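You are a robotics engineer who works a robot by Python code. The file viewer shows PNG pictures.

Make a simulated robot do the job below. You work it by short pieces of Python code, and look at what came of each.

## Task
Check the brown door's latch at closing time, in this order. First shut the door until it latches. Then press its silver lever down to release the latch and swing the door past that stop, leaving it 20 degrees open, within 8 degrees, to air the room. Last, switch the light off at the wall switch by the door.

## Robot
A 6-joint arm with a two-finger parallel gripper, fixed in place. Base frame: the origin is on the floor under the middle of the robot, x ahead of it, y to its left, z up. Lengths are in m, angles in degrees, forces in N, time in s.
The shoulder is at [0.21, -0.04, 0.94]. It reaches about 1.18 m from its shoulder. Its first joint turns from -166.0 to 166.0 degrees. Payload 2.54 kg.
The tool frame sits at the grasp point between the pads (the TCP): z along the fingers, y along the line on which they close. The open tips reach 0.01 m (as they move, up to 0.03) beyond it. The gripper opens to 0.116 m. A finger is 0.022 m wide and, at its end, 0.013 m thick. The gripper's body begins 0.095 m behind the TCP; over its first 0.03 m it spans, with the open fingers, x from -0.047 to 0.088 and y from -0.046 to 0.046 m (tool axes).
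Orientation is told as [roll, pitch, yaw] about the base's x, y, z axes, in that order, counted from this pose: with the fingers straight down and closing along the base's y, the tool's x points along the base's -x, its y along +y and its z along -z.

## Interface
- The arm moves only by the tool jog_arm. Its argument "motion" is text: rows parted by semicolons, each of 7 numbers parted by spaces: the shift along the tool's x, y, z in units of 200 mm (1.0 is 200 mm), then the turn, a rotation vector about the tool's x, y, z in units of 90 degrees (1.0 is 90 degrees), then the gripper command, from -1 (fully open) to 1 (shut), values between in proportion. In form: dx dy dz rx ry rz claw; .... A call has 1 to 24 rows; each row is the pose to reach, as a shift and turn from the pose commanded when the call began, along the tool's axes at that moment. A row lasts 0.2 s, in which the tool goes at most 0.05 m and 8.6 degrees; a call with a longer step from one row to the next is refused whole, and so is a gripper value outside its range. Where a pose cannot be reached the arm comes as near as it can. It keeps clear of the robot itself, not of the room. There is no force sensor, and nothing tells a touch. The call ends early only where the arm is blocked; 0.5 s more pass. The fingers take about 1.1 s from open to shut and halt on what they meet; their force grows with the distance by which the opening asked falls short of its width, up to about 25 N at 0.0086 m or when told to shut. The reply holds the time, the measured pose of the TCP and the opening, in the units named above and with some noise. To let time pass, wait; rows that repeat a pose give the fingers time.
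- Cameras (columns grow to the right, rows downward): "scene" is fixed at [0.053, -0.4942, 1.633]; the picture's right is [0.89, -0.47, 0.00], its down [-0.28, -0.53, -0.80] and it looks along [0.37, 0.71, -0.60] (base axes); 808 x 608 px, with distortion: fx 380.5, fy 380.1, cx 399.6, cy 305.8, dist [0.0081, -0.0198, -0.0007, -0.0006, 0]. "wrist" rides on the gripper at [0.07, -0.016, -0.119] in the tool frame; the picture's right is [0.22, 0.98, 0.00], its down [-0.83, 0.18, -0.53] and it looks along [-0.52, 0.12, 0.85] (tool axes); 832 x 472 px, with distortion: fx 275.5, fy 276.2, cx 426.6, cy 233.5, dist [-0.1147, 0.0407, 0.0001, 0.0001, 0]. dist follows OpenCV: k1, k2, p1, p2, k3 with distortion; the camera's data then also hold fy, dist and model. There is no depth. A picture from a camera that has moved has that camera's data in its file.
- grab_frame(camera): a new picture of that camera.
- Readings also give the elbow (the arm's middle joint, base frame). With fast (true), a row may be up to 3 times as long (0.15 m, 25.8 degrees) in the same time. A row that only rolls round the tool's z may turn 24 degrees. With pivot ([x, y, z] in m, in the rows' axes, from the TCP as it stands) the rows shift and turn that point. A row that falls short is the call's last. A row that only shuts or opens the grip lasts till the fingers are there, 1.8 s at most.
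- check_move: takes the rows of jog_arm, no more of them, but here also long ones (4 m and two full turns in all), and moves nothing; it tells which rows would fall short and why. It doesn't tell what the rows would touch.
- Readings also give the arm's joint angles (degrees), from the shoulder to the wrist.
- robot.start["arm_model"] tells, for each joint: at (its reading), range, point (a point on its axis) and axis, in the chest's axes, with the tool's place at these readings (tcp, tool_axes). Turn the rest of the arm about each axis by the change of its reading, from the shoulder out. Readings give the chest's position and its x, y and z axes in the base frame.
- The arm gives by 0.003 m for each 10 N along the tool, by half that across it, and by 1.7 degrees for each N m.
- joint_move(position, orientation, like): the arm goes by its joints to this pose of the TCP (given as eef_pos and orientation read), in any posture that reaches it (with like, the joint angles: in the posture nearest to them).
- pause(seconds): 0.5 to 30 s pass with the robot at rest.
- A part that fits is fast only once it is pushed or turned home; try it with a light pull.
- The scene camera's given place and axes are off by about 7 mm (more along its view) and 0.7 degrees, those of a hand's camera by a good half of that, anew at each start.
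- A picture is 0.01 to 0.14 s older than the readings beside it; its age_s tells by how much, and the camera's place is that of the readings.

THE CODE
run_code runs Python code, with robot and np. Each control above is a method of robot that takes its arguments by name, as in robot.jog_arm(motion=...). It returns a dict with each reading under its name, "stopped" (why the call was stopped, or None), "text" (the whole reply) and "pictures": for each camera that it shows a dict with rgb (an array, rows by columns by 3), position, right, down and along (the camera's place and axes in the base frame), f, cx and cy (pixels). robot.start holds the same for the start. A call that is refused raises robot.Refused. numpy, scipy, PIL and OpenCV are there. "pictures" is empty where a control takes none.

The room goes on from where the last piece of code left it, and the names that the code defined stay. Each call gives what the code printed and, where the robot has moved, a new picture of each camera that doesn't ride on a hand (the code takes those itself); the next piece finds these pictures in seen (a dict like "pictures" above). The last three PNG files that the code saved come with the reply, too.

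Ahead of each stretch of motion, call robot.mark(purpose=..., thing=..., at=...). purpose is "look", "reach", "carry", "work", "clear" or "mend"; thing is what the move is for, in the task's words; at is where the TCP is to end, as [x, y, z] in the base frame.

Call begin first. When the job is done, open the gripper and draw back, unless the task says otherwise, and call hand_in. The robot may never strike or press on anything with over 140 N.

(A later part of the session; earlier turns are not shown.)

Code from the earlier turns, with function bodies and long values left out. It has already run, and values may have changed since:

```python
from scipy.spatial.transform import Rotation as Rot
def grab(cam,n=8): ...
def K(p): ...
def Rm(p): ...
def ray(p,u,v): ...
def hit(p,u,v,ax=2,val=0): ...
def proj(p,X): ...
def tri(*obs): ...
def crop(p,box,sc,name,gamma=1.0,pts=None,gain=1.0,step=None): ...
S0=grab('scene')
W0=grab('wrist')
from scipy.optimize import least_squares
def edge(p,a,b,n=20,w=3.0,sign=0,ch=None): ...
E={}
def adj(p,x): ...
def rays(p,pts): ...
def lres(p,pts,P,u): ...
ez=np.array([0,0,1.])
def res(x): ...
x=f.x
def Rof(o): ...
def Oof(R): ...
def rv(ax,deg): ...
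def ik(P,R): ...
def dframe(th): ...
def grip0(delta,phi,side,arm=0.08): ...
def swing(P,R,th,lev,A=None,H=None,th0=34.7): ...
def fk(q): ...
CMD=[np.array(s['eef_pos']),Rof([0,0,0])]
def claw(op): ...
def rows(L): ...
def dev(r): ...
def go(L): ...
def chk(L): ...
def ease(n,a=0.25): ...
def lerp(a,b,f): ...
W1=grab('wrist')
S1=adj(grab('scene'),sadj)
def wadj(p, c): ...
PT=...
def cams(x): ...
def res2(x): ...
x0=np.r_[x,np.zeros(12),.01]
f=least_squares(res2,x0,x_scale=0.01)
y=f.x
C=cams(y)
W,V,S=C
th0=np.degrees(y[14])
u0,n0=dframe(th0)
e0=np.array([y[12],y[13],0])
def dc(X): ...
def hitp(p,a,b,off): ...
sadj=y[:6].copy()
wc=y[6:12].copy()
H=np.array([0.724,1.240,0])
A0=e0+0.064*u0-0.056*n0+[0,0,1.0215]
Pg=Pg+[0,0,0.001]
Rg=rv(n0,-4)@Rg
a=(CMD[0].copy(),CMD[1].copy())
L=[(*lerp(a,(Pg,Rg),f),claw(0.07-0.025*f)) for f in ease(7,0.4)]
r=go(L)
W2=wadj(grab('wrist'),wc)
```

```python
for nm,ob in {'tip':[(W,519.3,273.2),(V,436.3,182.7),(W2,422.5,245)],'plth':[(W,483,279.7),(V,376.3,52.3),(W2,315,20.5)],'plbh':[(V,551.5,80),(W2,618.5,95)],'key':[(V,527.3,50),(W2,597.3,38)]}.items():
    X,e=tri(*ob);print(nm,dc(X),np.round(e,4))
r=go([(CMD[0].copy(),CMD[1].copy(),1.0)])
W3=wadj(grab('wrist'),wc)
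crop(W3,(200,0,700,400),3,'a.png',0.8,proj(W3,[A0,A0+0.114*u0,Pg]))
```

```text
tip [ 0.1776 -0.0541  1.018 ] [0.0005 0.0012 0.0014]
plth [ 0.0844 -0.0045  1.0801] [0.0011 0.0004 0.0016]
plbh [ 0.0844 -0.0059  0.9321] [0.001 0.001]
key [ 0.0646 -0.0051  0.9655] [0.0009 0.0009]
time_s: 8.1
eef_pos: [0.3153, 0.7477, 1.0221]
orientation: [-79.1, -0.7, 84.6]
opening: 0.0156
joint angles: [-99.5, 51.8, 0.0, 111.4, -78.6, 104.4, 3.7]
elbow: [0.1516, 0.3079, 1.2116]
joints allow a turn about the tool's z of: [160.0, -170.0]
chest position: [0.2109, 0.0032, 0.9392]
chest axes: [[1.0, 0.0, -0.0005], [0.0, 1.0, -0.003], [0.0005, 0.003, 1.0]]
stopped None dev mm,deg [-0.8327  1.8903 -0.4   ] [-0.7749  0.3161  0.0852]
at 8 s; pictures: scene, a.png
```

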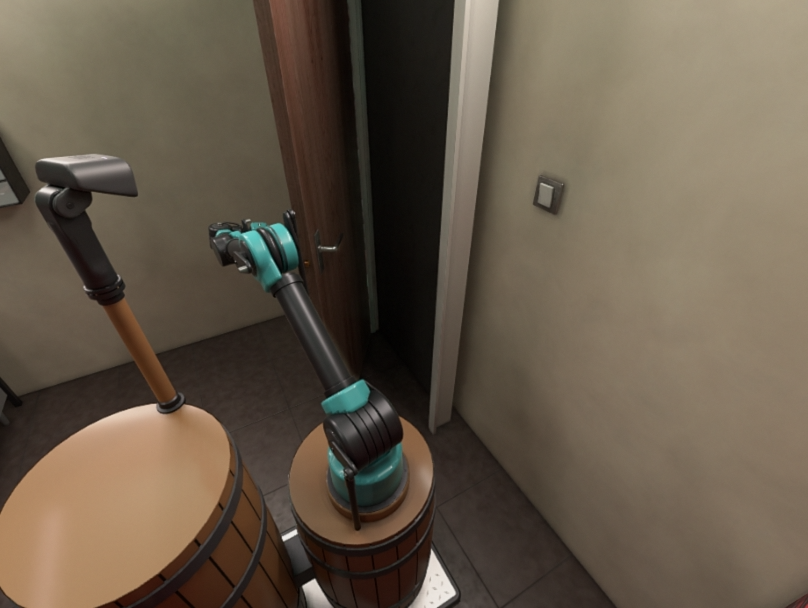

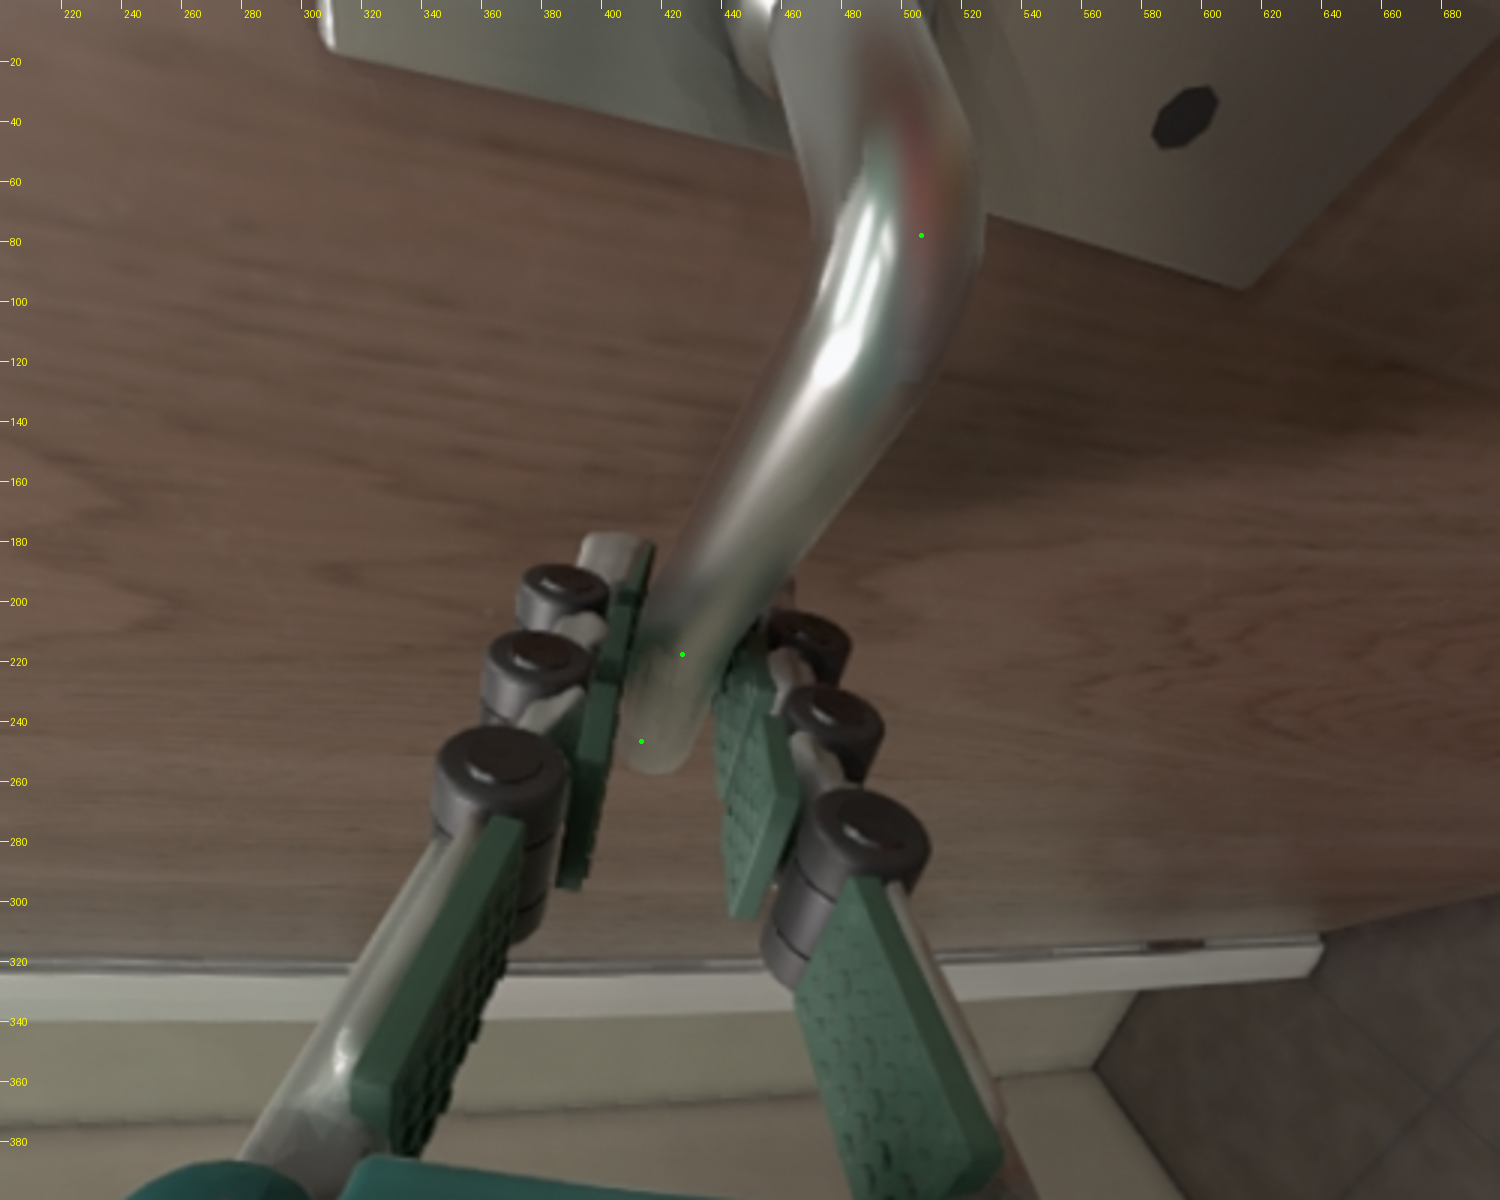

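```python
def pose(th,lev): return swing(Pg,Rg,th,lev,A=A0,H=H,th0=th0)
L=[(*pose(th0+(3-th0)*f,0),1.0) for f in ease(17,0.3)]
chk(L)
robot.mark(purpose='work',thing='brown door: shut it until it latches',at=[float(v) for v in pose(0,0)[0]])
r=go(L)
W4=wadj(grab('wrist'),wc);S4=adj(grab('scene'),sadj)
crop(W4,(0,0,832,472),2,'a.png',0.8)
crop(S4,(330,130,510,450),4,'b.png',0.8)
```

```text
17 rows, max step [np.float64(0.026910616234828585), np.float64(2.406464331020581)]
every row is in reach
time_s: 11.9
eef_pos: [0.6413, 0.6035, 1.021]
orientation: [-78.5, -0.5, 116.9]
opening: 0.0156
joint angles: [-68.0, 25.1, 0.0, 133.4, -73.0, 42.4, -12.1]
elbow: [0.2814, 0.1364, 1.3422]
joints allow a turn about the tool's z of: [180.0, -160.0]
chest position: [0.2103, 0.0019, 0.9384]
chest axes: [[1.0, 0.0, -0.0009], [0.0, 1.0, -0.0017], [0.0009, 0.0017, 1.0]]
stopped None dev mm,deg [ 1.4168 -1.2803 -1.5   ] [-1.2726  0.3014  0.4048]
at 12 s; pictures: scene, a.png, b.png
```

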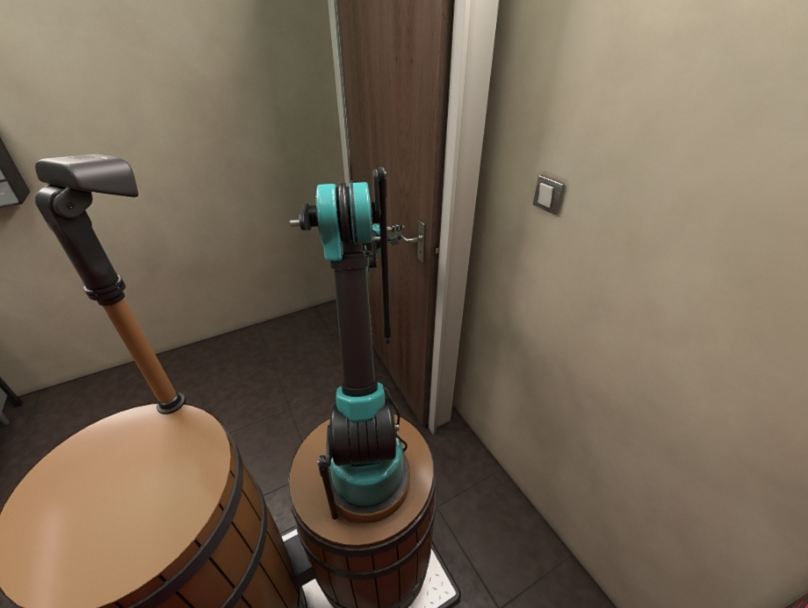

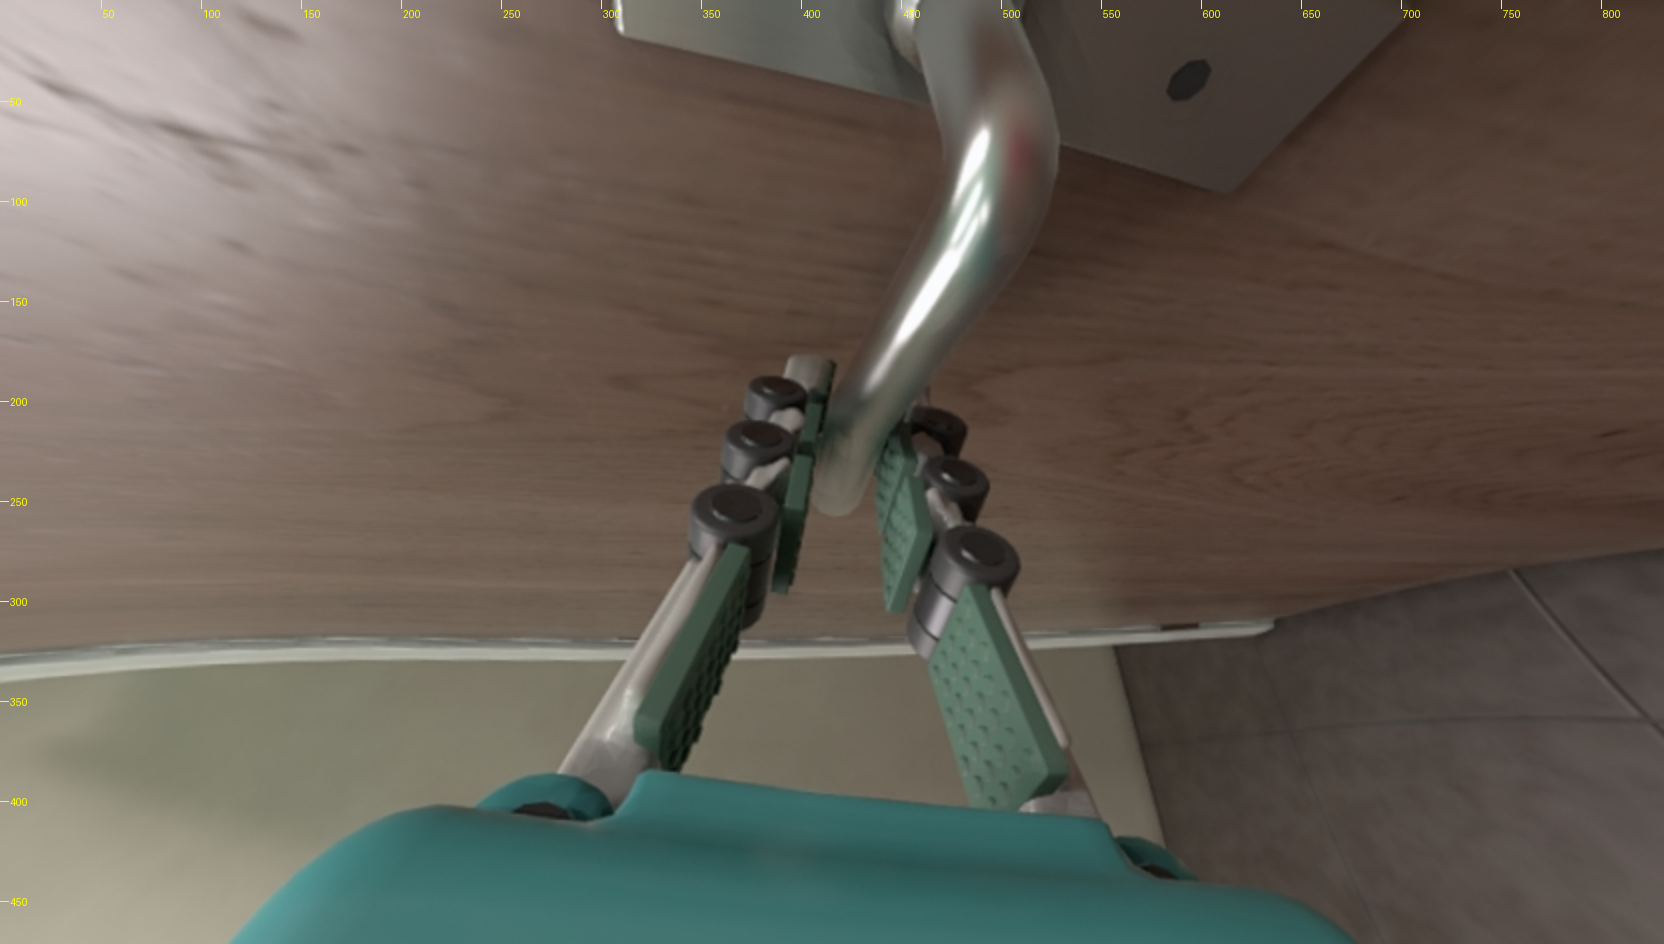

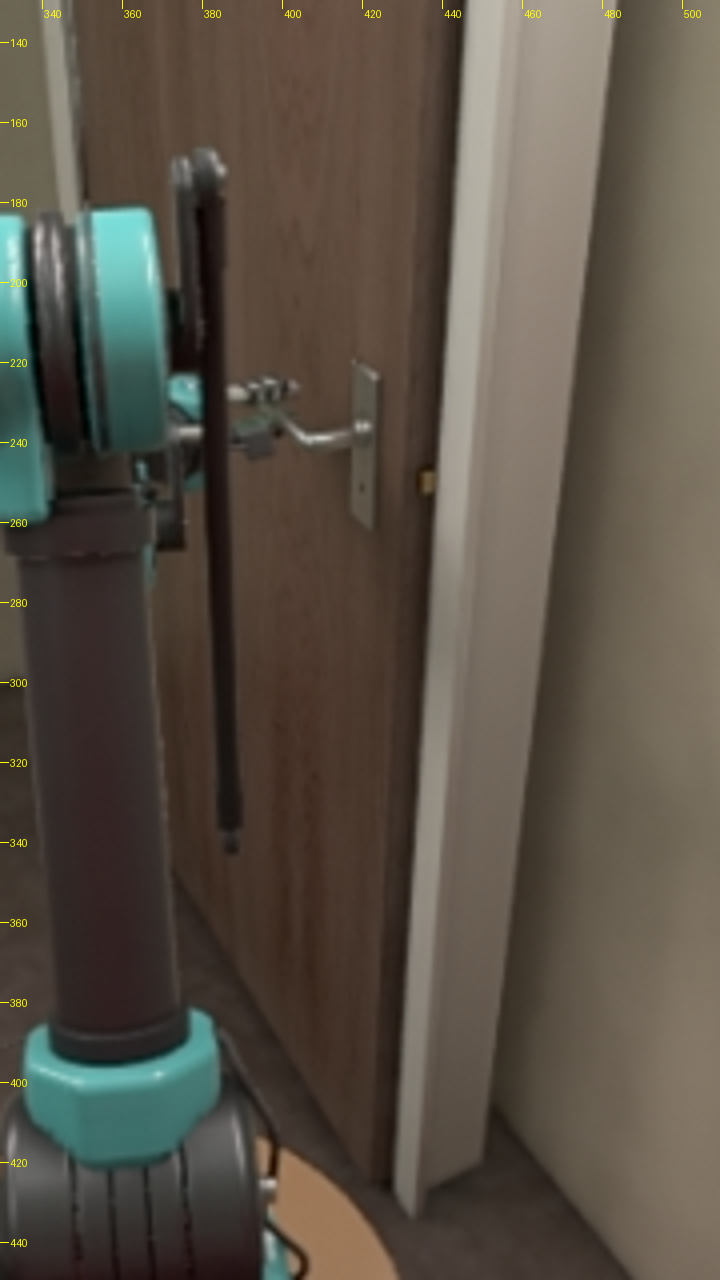

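```python
def floorline(p,a,b,z=0.01,**k):
    v=edge(p,a,b,**k);P=np.array([hit(p,*q,2,z) for q in v]);c=P.mean(0);u=np.linalg.svd(P-c)[2][0]
    print(len(v),c,'angle',np.degrees(np.arctan(u[0]/u[1])),'rms',np.std((P-c)@np.array([-u[1],u[0],0])),'x at y=.46',c[0]+(0.46-c[1])*u[0]/u[1])
floorline(W4,(645,308),(825,274),n=30,w=4)
floorline(S4,(376,352),(418,419),n=20,w=4)
floorline(W4,(558,328),(581,420),z=0,n=15,w=4)
for X in [(S4,431.7,250),(S4,421.5,425)]:
    o,d=ray(*X);print(hit(*X,1,0.46))
crop(S4,(405,215,455,275),16,'a.png',0.8)
crop(W4,(540,290,680,345),10,'b.png',0.8)
```

```text
30 [0.7141 0.9579 0.01  ] angle 2.933609623115479 rms 0.0006160157934205038 x at y=.46 0.6885454978470037
20 [0.7045 0.7633 0.01  ] angle 2.478689792995528 rms 0.004922493748226599 x at y=.46 0.6913913900310121
15 [0.5343 1.7028 0.    ] angle -89.86636810282101 rms 0.00047325821007190996 x at y=.46 533.3858765152119
[0.6935 0.46   1.0009]
[0.684 0.46  0.026]
at 12 s; pictures: a.png, b.png
```

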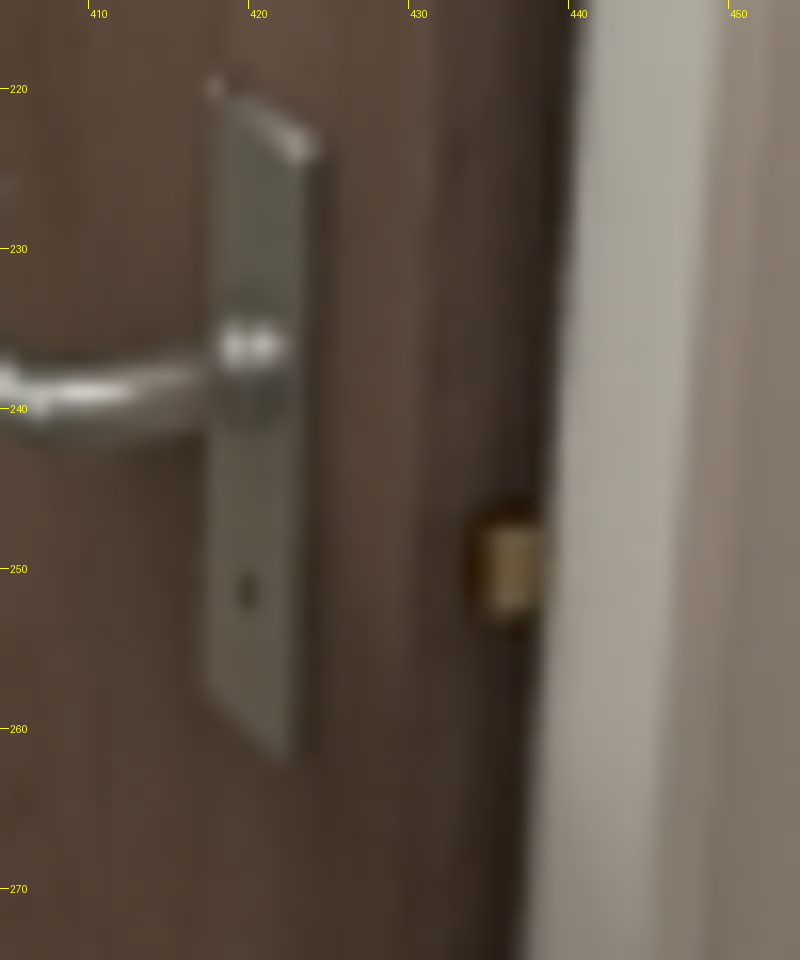

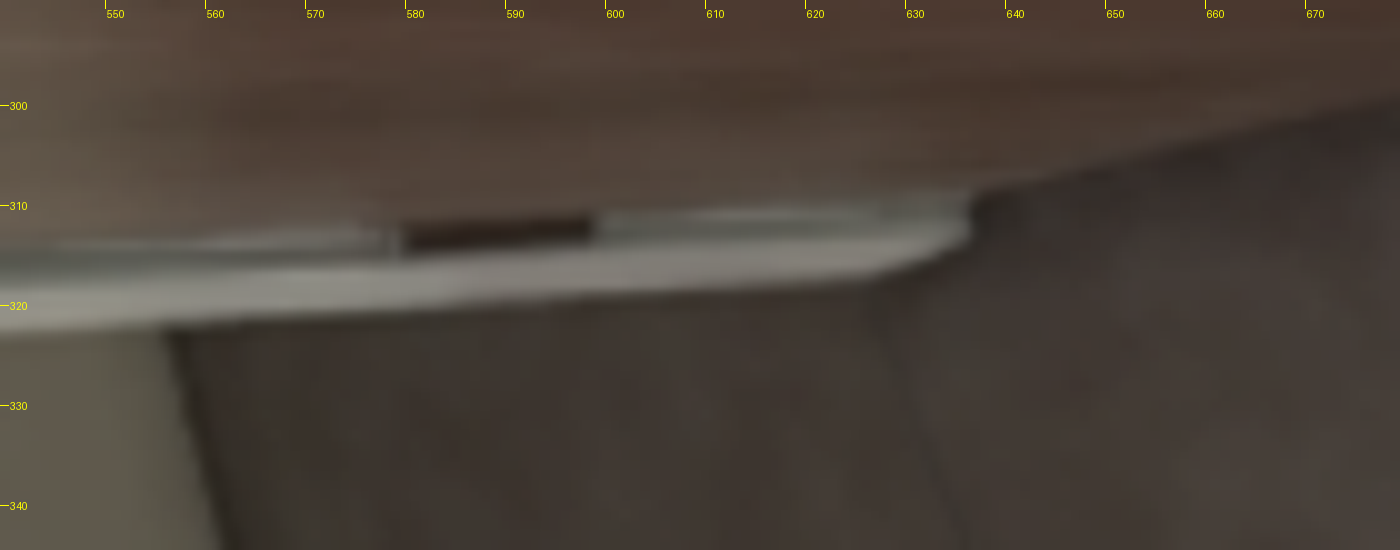

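```python
def ang(r):
    P=np.array(r['eef_pos']);a=lambda X:np.degrees(np.arctan2(X[1]-H[1],X[0]-H[0]))
    return th0-(a(P)-a(Pg))
L=[(*pose(3+(-0.4-3)*f,0),1.0) for f in ease(6,0.4)]
r=go(L);print('door angle by hand',ang(r))
W5=wadj(grab('wrist'),wc);S5=adj(grab('scene'),sadj)
floorline(W5,(645,308),(825,274),n=30,w=4)
crop(W5,(200,0,700,400),3,'a.png',0.8)
crop(S5,(385,195,475,295),10,'b.png',0.8)
```

```text
time_s: 13.6
eef_pos: [0.6696, 0.6024, 1.0192]
orientation: [-78.9, -0.9, 120.3]
opening: 0.0147
joint angles: [-64.0, 25.4, 0.0, 133.8, -70.7, 35.1, -15.0]
elbow: [0.2931, 0.1331, 1.3431]
joints allow a turn about the tool's z of: [180.0, -150.0]
chest position: [0.2098, 0.0023, 0.9384]
chest axes: [[1.0, 0.0, -0.0005], [0.0, 1.0, -0.0021], [0.0005, 0.0021, 1.0]]
stopped None dev mm,deg [-8.1038  1.4903 -3.3   ] [-0.7416  0.08    0.3994]
door angle by hand 0.33335075190989727
29 [0.7251 0.9774 0.01  ] angle 1.432066222822158 rms 0.0005060073741667778 x at y=.46 0.712196907918297
at 14 s; pictures: scene, a.png, b.png
```

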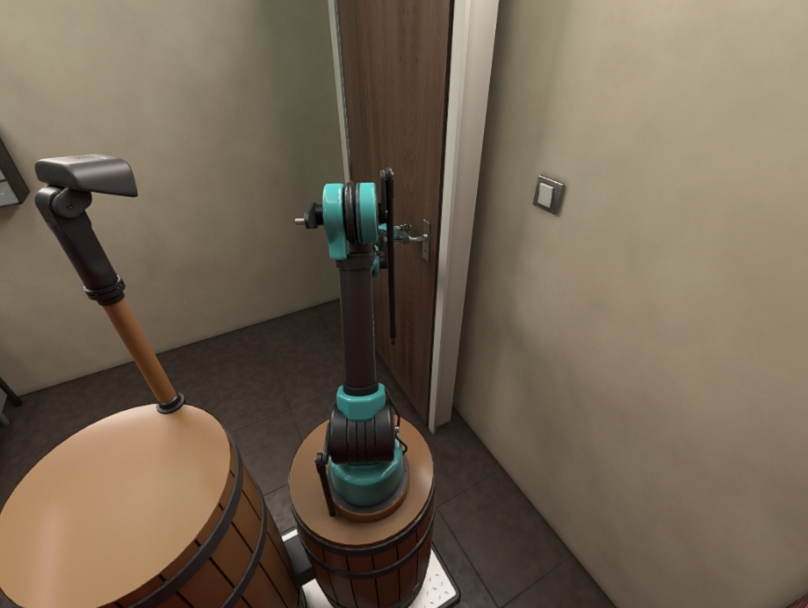

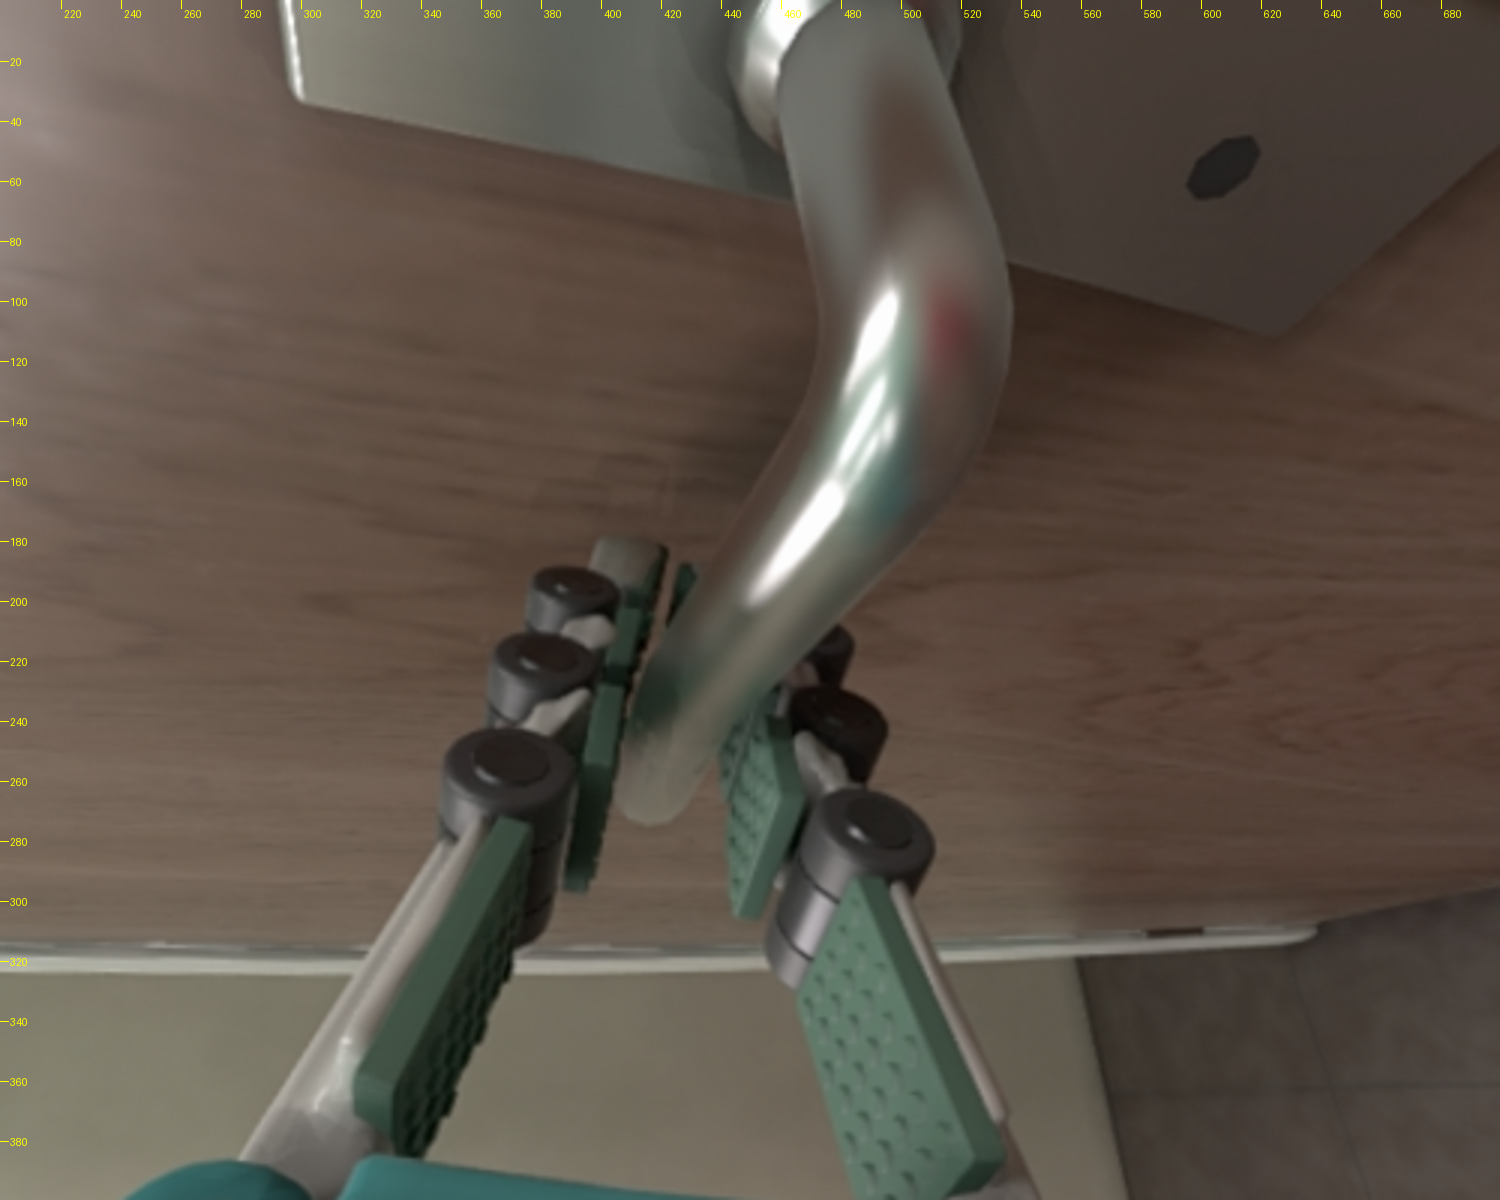

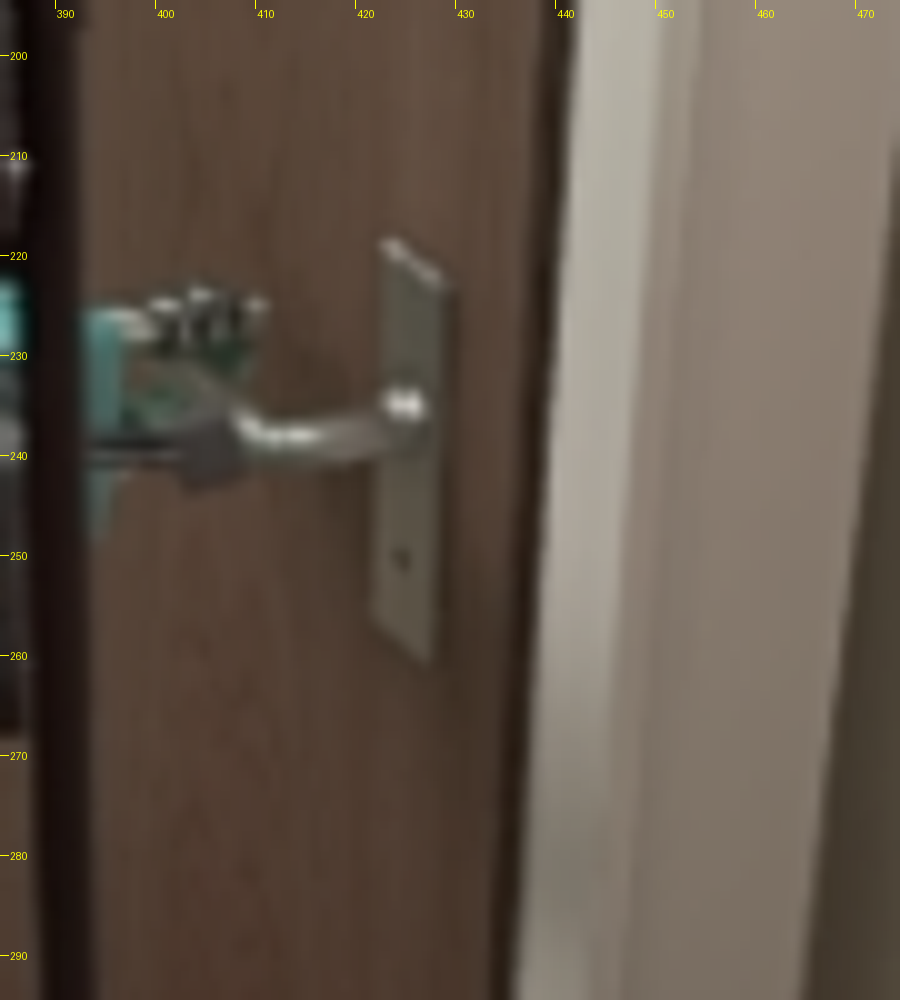

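```python
def D2W(c,th):
    X=e0+c[0]*u0+c[1]*n0+c[2]*ez;return H+rv(ez,th0-th)@(X-H)
def W2D(X,th): return dc(H+rv(ez,th-th0)@(X-H))
MK=np.array([[0.0842,-0.0045,1.080],[0.0842,-0.0045,0.9318],[0.0645,-0.0045,0.9655]])
def fitdoor(p,uv,th):
    def f(x): return np.concatenate([proj(p,D2W(c+[x[1],0,x[2]],x[0]))[0]-q for c,q in zip(MK,uv)])
    o=least_squares(f,[th,0,0]);return o.x,np.abs(o.fun).max()
def levtip(p,uv,th):
    o,d=ray(p,*uv);o2=W2D(o,th);d2=W2D(o+d,th)-o2;X=o2+d2*(-0.054-o2[1])/d2[1];return X,np.degrees(np.arctan2(1.0215-X[2],X[0]-0.064))
print('W2',fitdoor(W2,[(315,20.5),(618.5,95),(597.3,38)],35),levtip(W2,(422.5,245),35))
print('W3',fitdoor(W3,[(310,16),(614,96.5),(594.5,38.5)],35),levtip(W3,(418.5,245.5),35))
print('W4',fitdoor(W4,[(310.5,17.5),(613,97),(594,40)],3),levtip(W4,(418,246),2.9))
print('W5',fitdoor(W5,[(300,33),(626,112),(607.3,55.3)],1),levtip(W5,(416.5,262),1.3))
print('TCP in door',W2D(np.array(r['eef_pos']),1.3))
for S_,q in((S4,(420,251.5)),(S5,(424.6,250.3))): print(hit(S_,*q,1,0.524))
crop(W5,(350,150,520,330),7,'a.png',0.7)
```

```text
W2 (array([35.1807,  0.0006,  0.0005]), np.float64(0.6473294617766214)) (array([ 0.1809, -0.054 ,  1.0174]), np.float64(1.997967293638181))
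W3 (array([35.1027,  0.0006,  0.0009]), np.float64(0.961983657508938)) (array([ 0.1802, -0.054 ,  1.0175]), np.float64(1.9707286097699575))
W4 (array([ 2.8535, -0.0012, -0.0002]), np.float64(1.0025086531355498)) (array([ 0.1741, -0.054 ,  1.018 ]), np.float64(1.819648548737713))
W5 (array([ 1.2819, -0.0012,  0.0012]), np.float64(0.6143544311111242)) (array([ 0.1736, -0.054 ,  1.02  ]), np.float64(0.7989915008377462))
TCP in door [ 0.1421 -0.0452  1.0192]
[0.6866 0.524  0.9661]
[0.7058 0.524  0.9657]
at 14 s; pictures: a.png
```

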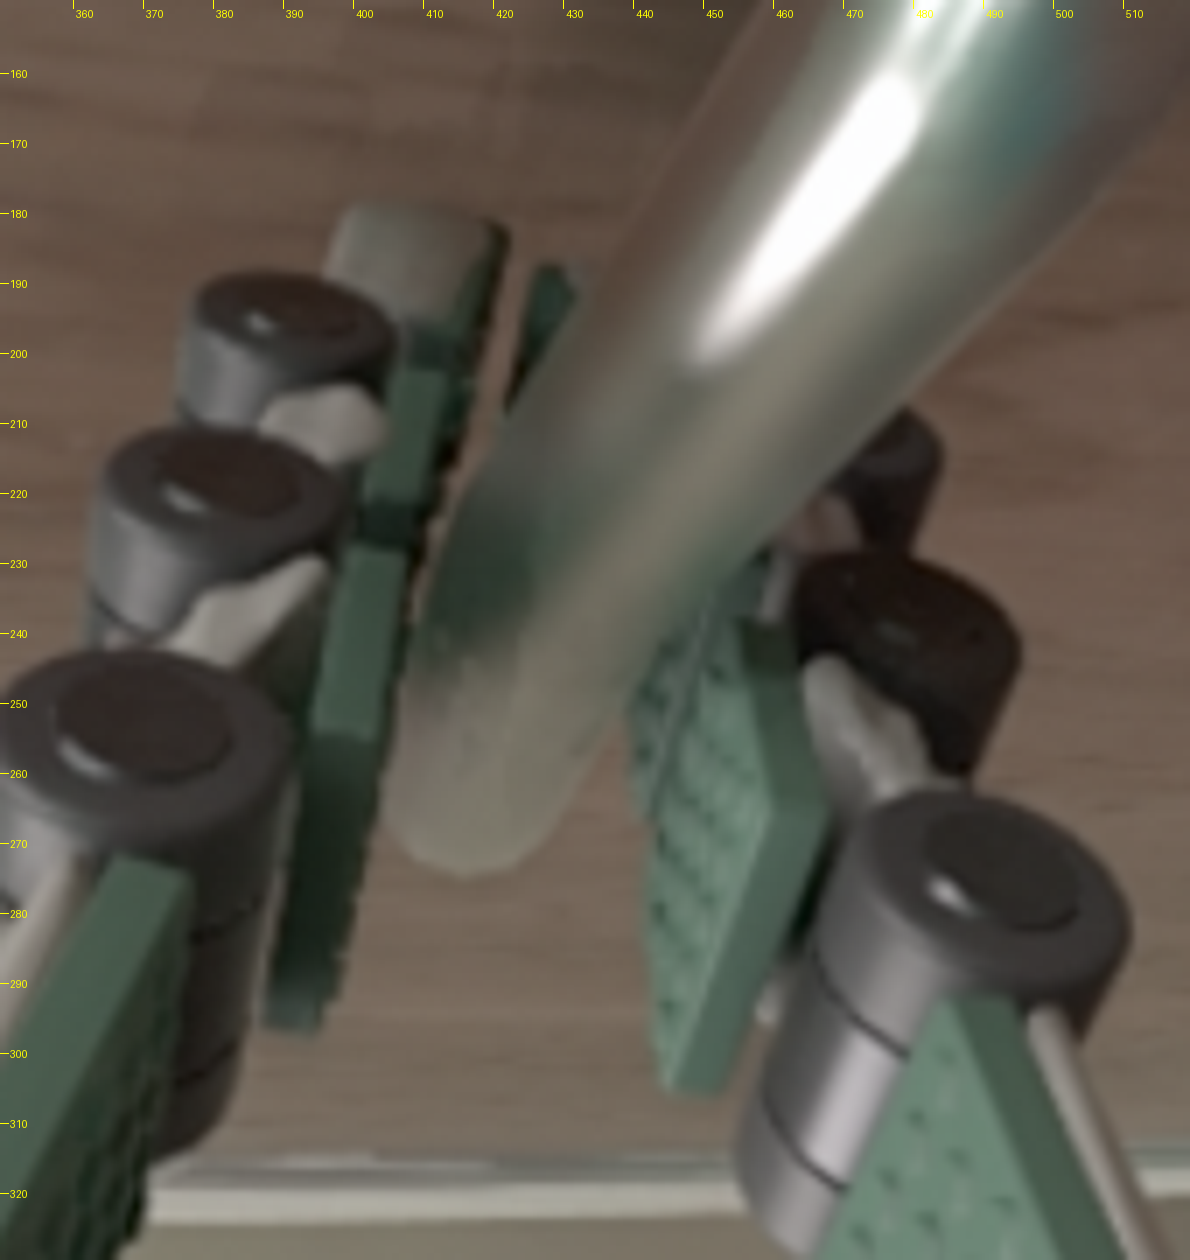

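```python
# grip model after the slip: the TCP sits 11 mm nearer the door and 3 mm lower
Pg0=Pg.copy()
Pg=Pg0+0.011*n0+[0,0,-0.003]
print('now commanded',CMD[0],'model',pose(0.6,0)[0],pose(0,0)[0])
a=(CMD[0].copy(),CMD[1].copy());b=pose(0.6,0)
L=[]
for f in ease(6,0.35):
    P,R=pose(0.6,28*f);g=max(0,1-2*f)
    L.append((P+g*(a[0]-b[0]),Rot.from_rotvec(g*Rot.from_matrix(a[1]@b[1].T).as_rotvec()).as_matrix()@R,1.0))
chk(L)
robot.mark(purpose='work',thing='brown door: shut it until it latches (ease the bolt in)',at=[float(v) for v in L[-1][0]])
r=go(L);print('door angle by hand',ang(r))
W6=wadj(grab('wrist'),wc);S6=adj(grab('scene'),sadj)
crop(W6,(0,0,832,472),2,'a.png',0.8,proj(W6,[D2W(c,0.6) for c in MK]))
crop(S6,(385,195,475,295),10,'b.png',0.8)
```

```text
now commanded [0.6777 0.6009 1.0225] model [0.6776 0.6017 1.0195] [0.6842 0.6012 1.0195]
6 rows, max step [np.float64(0.009771418792224078), np.float64(6.273981741114946)]
every row is in reach
time_s: 15.3
eef_pos: [0.6779, 0.5939, 0.9863]
orientation: [-64.7, 22.9, 122.0]
opening: 0.0144
joint angles: [-64.8, 27.1, 0.0, 129.7, -58.0, 47.9, -47.6]
elbow: [0.2969, 0.1434, 1.3406]
joints allow a turn about the tool's z of: [220.0, -120.0]
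chest position: [0.21, 0.0014, 0.9385]
chest axes: [[1.0, 0.0, -0.0005], [0.0, 1.0, -0.0012], [0.0005, 0.0012, 1.0]]
stopped None dev mm,deg [0.4488 2.2687 3.1847] [-0.2647 -0.0249  0.3012]
door angle by hand 0.5196372188790477
at 15 s; pictures: scene, a.png, b.png
```

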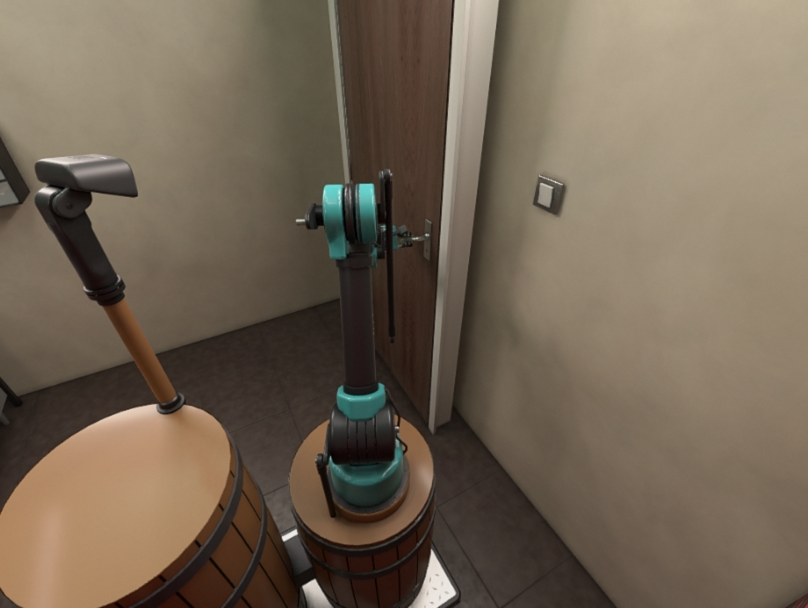

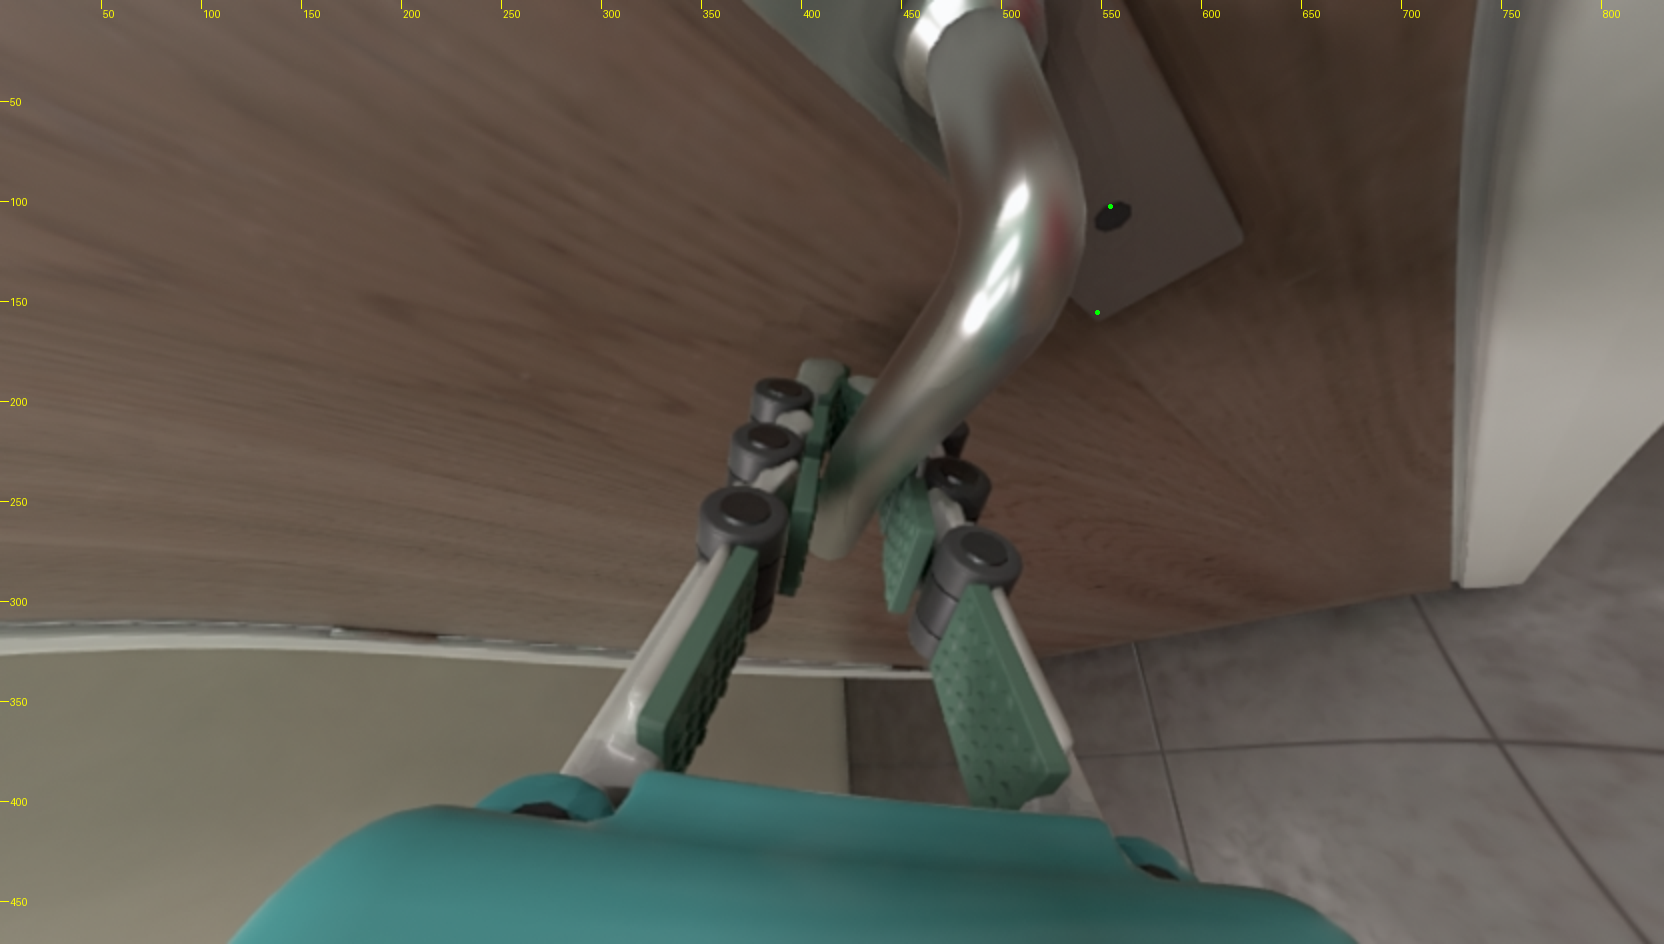

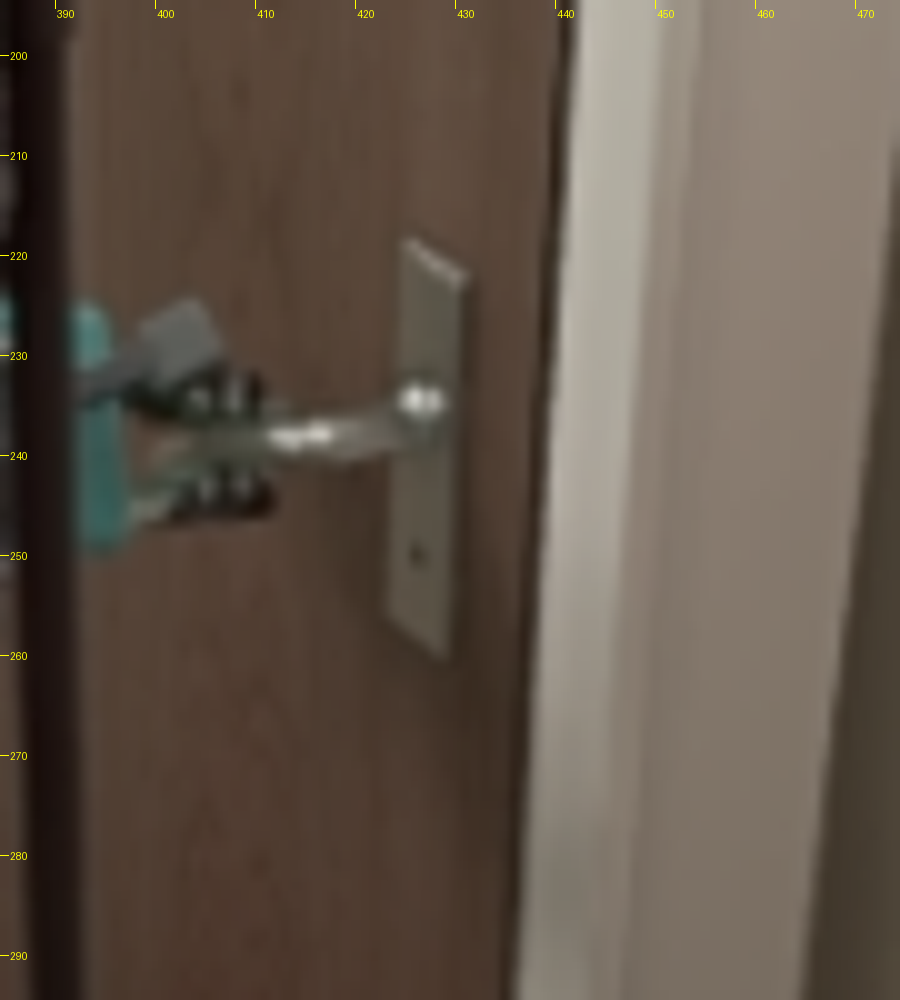

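```python
MK2=np.array([[0.0842,-0.0045,0.9318],[0.0645,-0.0045,0.9655],[0.0442,-0.0045,0.9318]])
def fitdoor2(p,M,uv,th):
    def f(x): return np.concatenate([proj(p,D2W(c+[x[1],0,x[2]],x[0]))[0]-q for c,q in zip(M,uv)])
    o=least_squares(f,[th,0,0]);return o.x,np.abs(o.fun).max()
print(fitdoor2(W6,MK2,[(549,160),(556,107.5),(621.5,119)],0.6))
floorline(W6,(525,327.5),(720,291),n=30,w=4)
print(hit(S6,426.2,250,1,0.524))
L=[(*pose(0.6+(-0.3-0.6)*f,28),1.0) for f in (0.45,0.85,1.0)]+[(*pose(-0.3,28*(1-f)),1.0) for f in ease(6,0.35)]
robot.mark(purpose='work',thing='brown door: shut it until it latches',at=[float(v) for v in L[-1][0]])
r=go(L);print('door angle by hand',ang(r))
W7=wadj(grab('wrist'),wc);S7=adj(grab('scene'),sadj)
floorline(W7,(645,307),(825,274),n=30,w=4)
crop(W7,(200,0,700,400),3,'a.png',0.8,proj(W7,[D2W(c,0) for c in MK]))
crop(S7,(385,195,475,295),10,'b.png',0.8)
```

```text
(array([0.8575, 0.0001, 0.0006]), np.float64(0.9115316096636548))
29 [0.7217 0.7338 0.01  ] angle 0.9114083492009621 rms 0.0009812733646296415 x at y=.46 0.7173565859526744
[0.7126 0.524  0.9651]
time_s: 17.4
eef_pos: [0.6822, 0.6021, 1.0193]
orientation: [-79.8, -0.8, 120.3]
opening: 0.0144
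joint angles: [-63.1, 26.4, 0.0, 134.1, -71.7, 34.1, -14.4]
elbow: [0.3, 0.1377, 1.335]
joints allow a turn about the tool's z of: [180.0, -150.0]
chest position: [0.2099, 0.0018, 0.9385]
chest axes: [[1.0, 0.0, -0.0005], [0.0, 1.0, -0.0016], [0.0005, 0.0016, 1.0]]
stopped None dev mm,deg [-5.3883  1.0509 -0.2   ] [-0.3774 -0.7483  0.4809]
door angle by hand 0.18752192967743753
24 [0.7509 1.0024 0.01  ] angle 1.2538783433660512 rms 0.007138217702272054 x at y=.46 0.7389821048712665
at 17 s; pictures: scene, a.png, b.png
```

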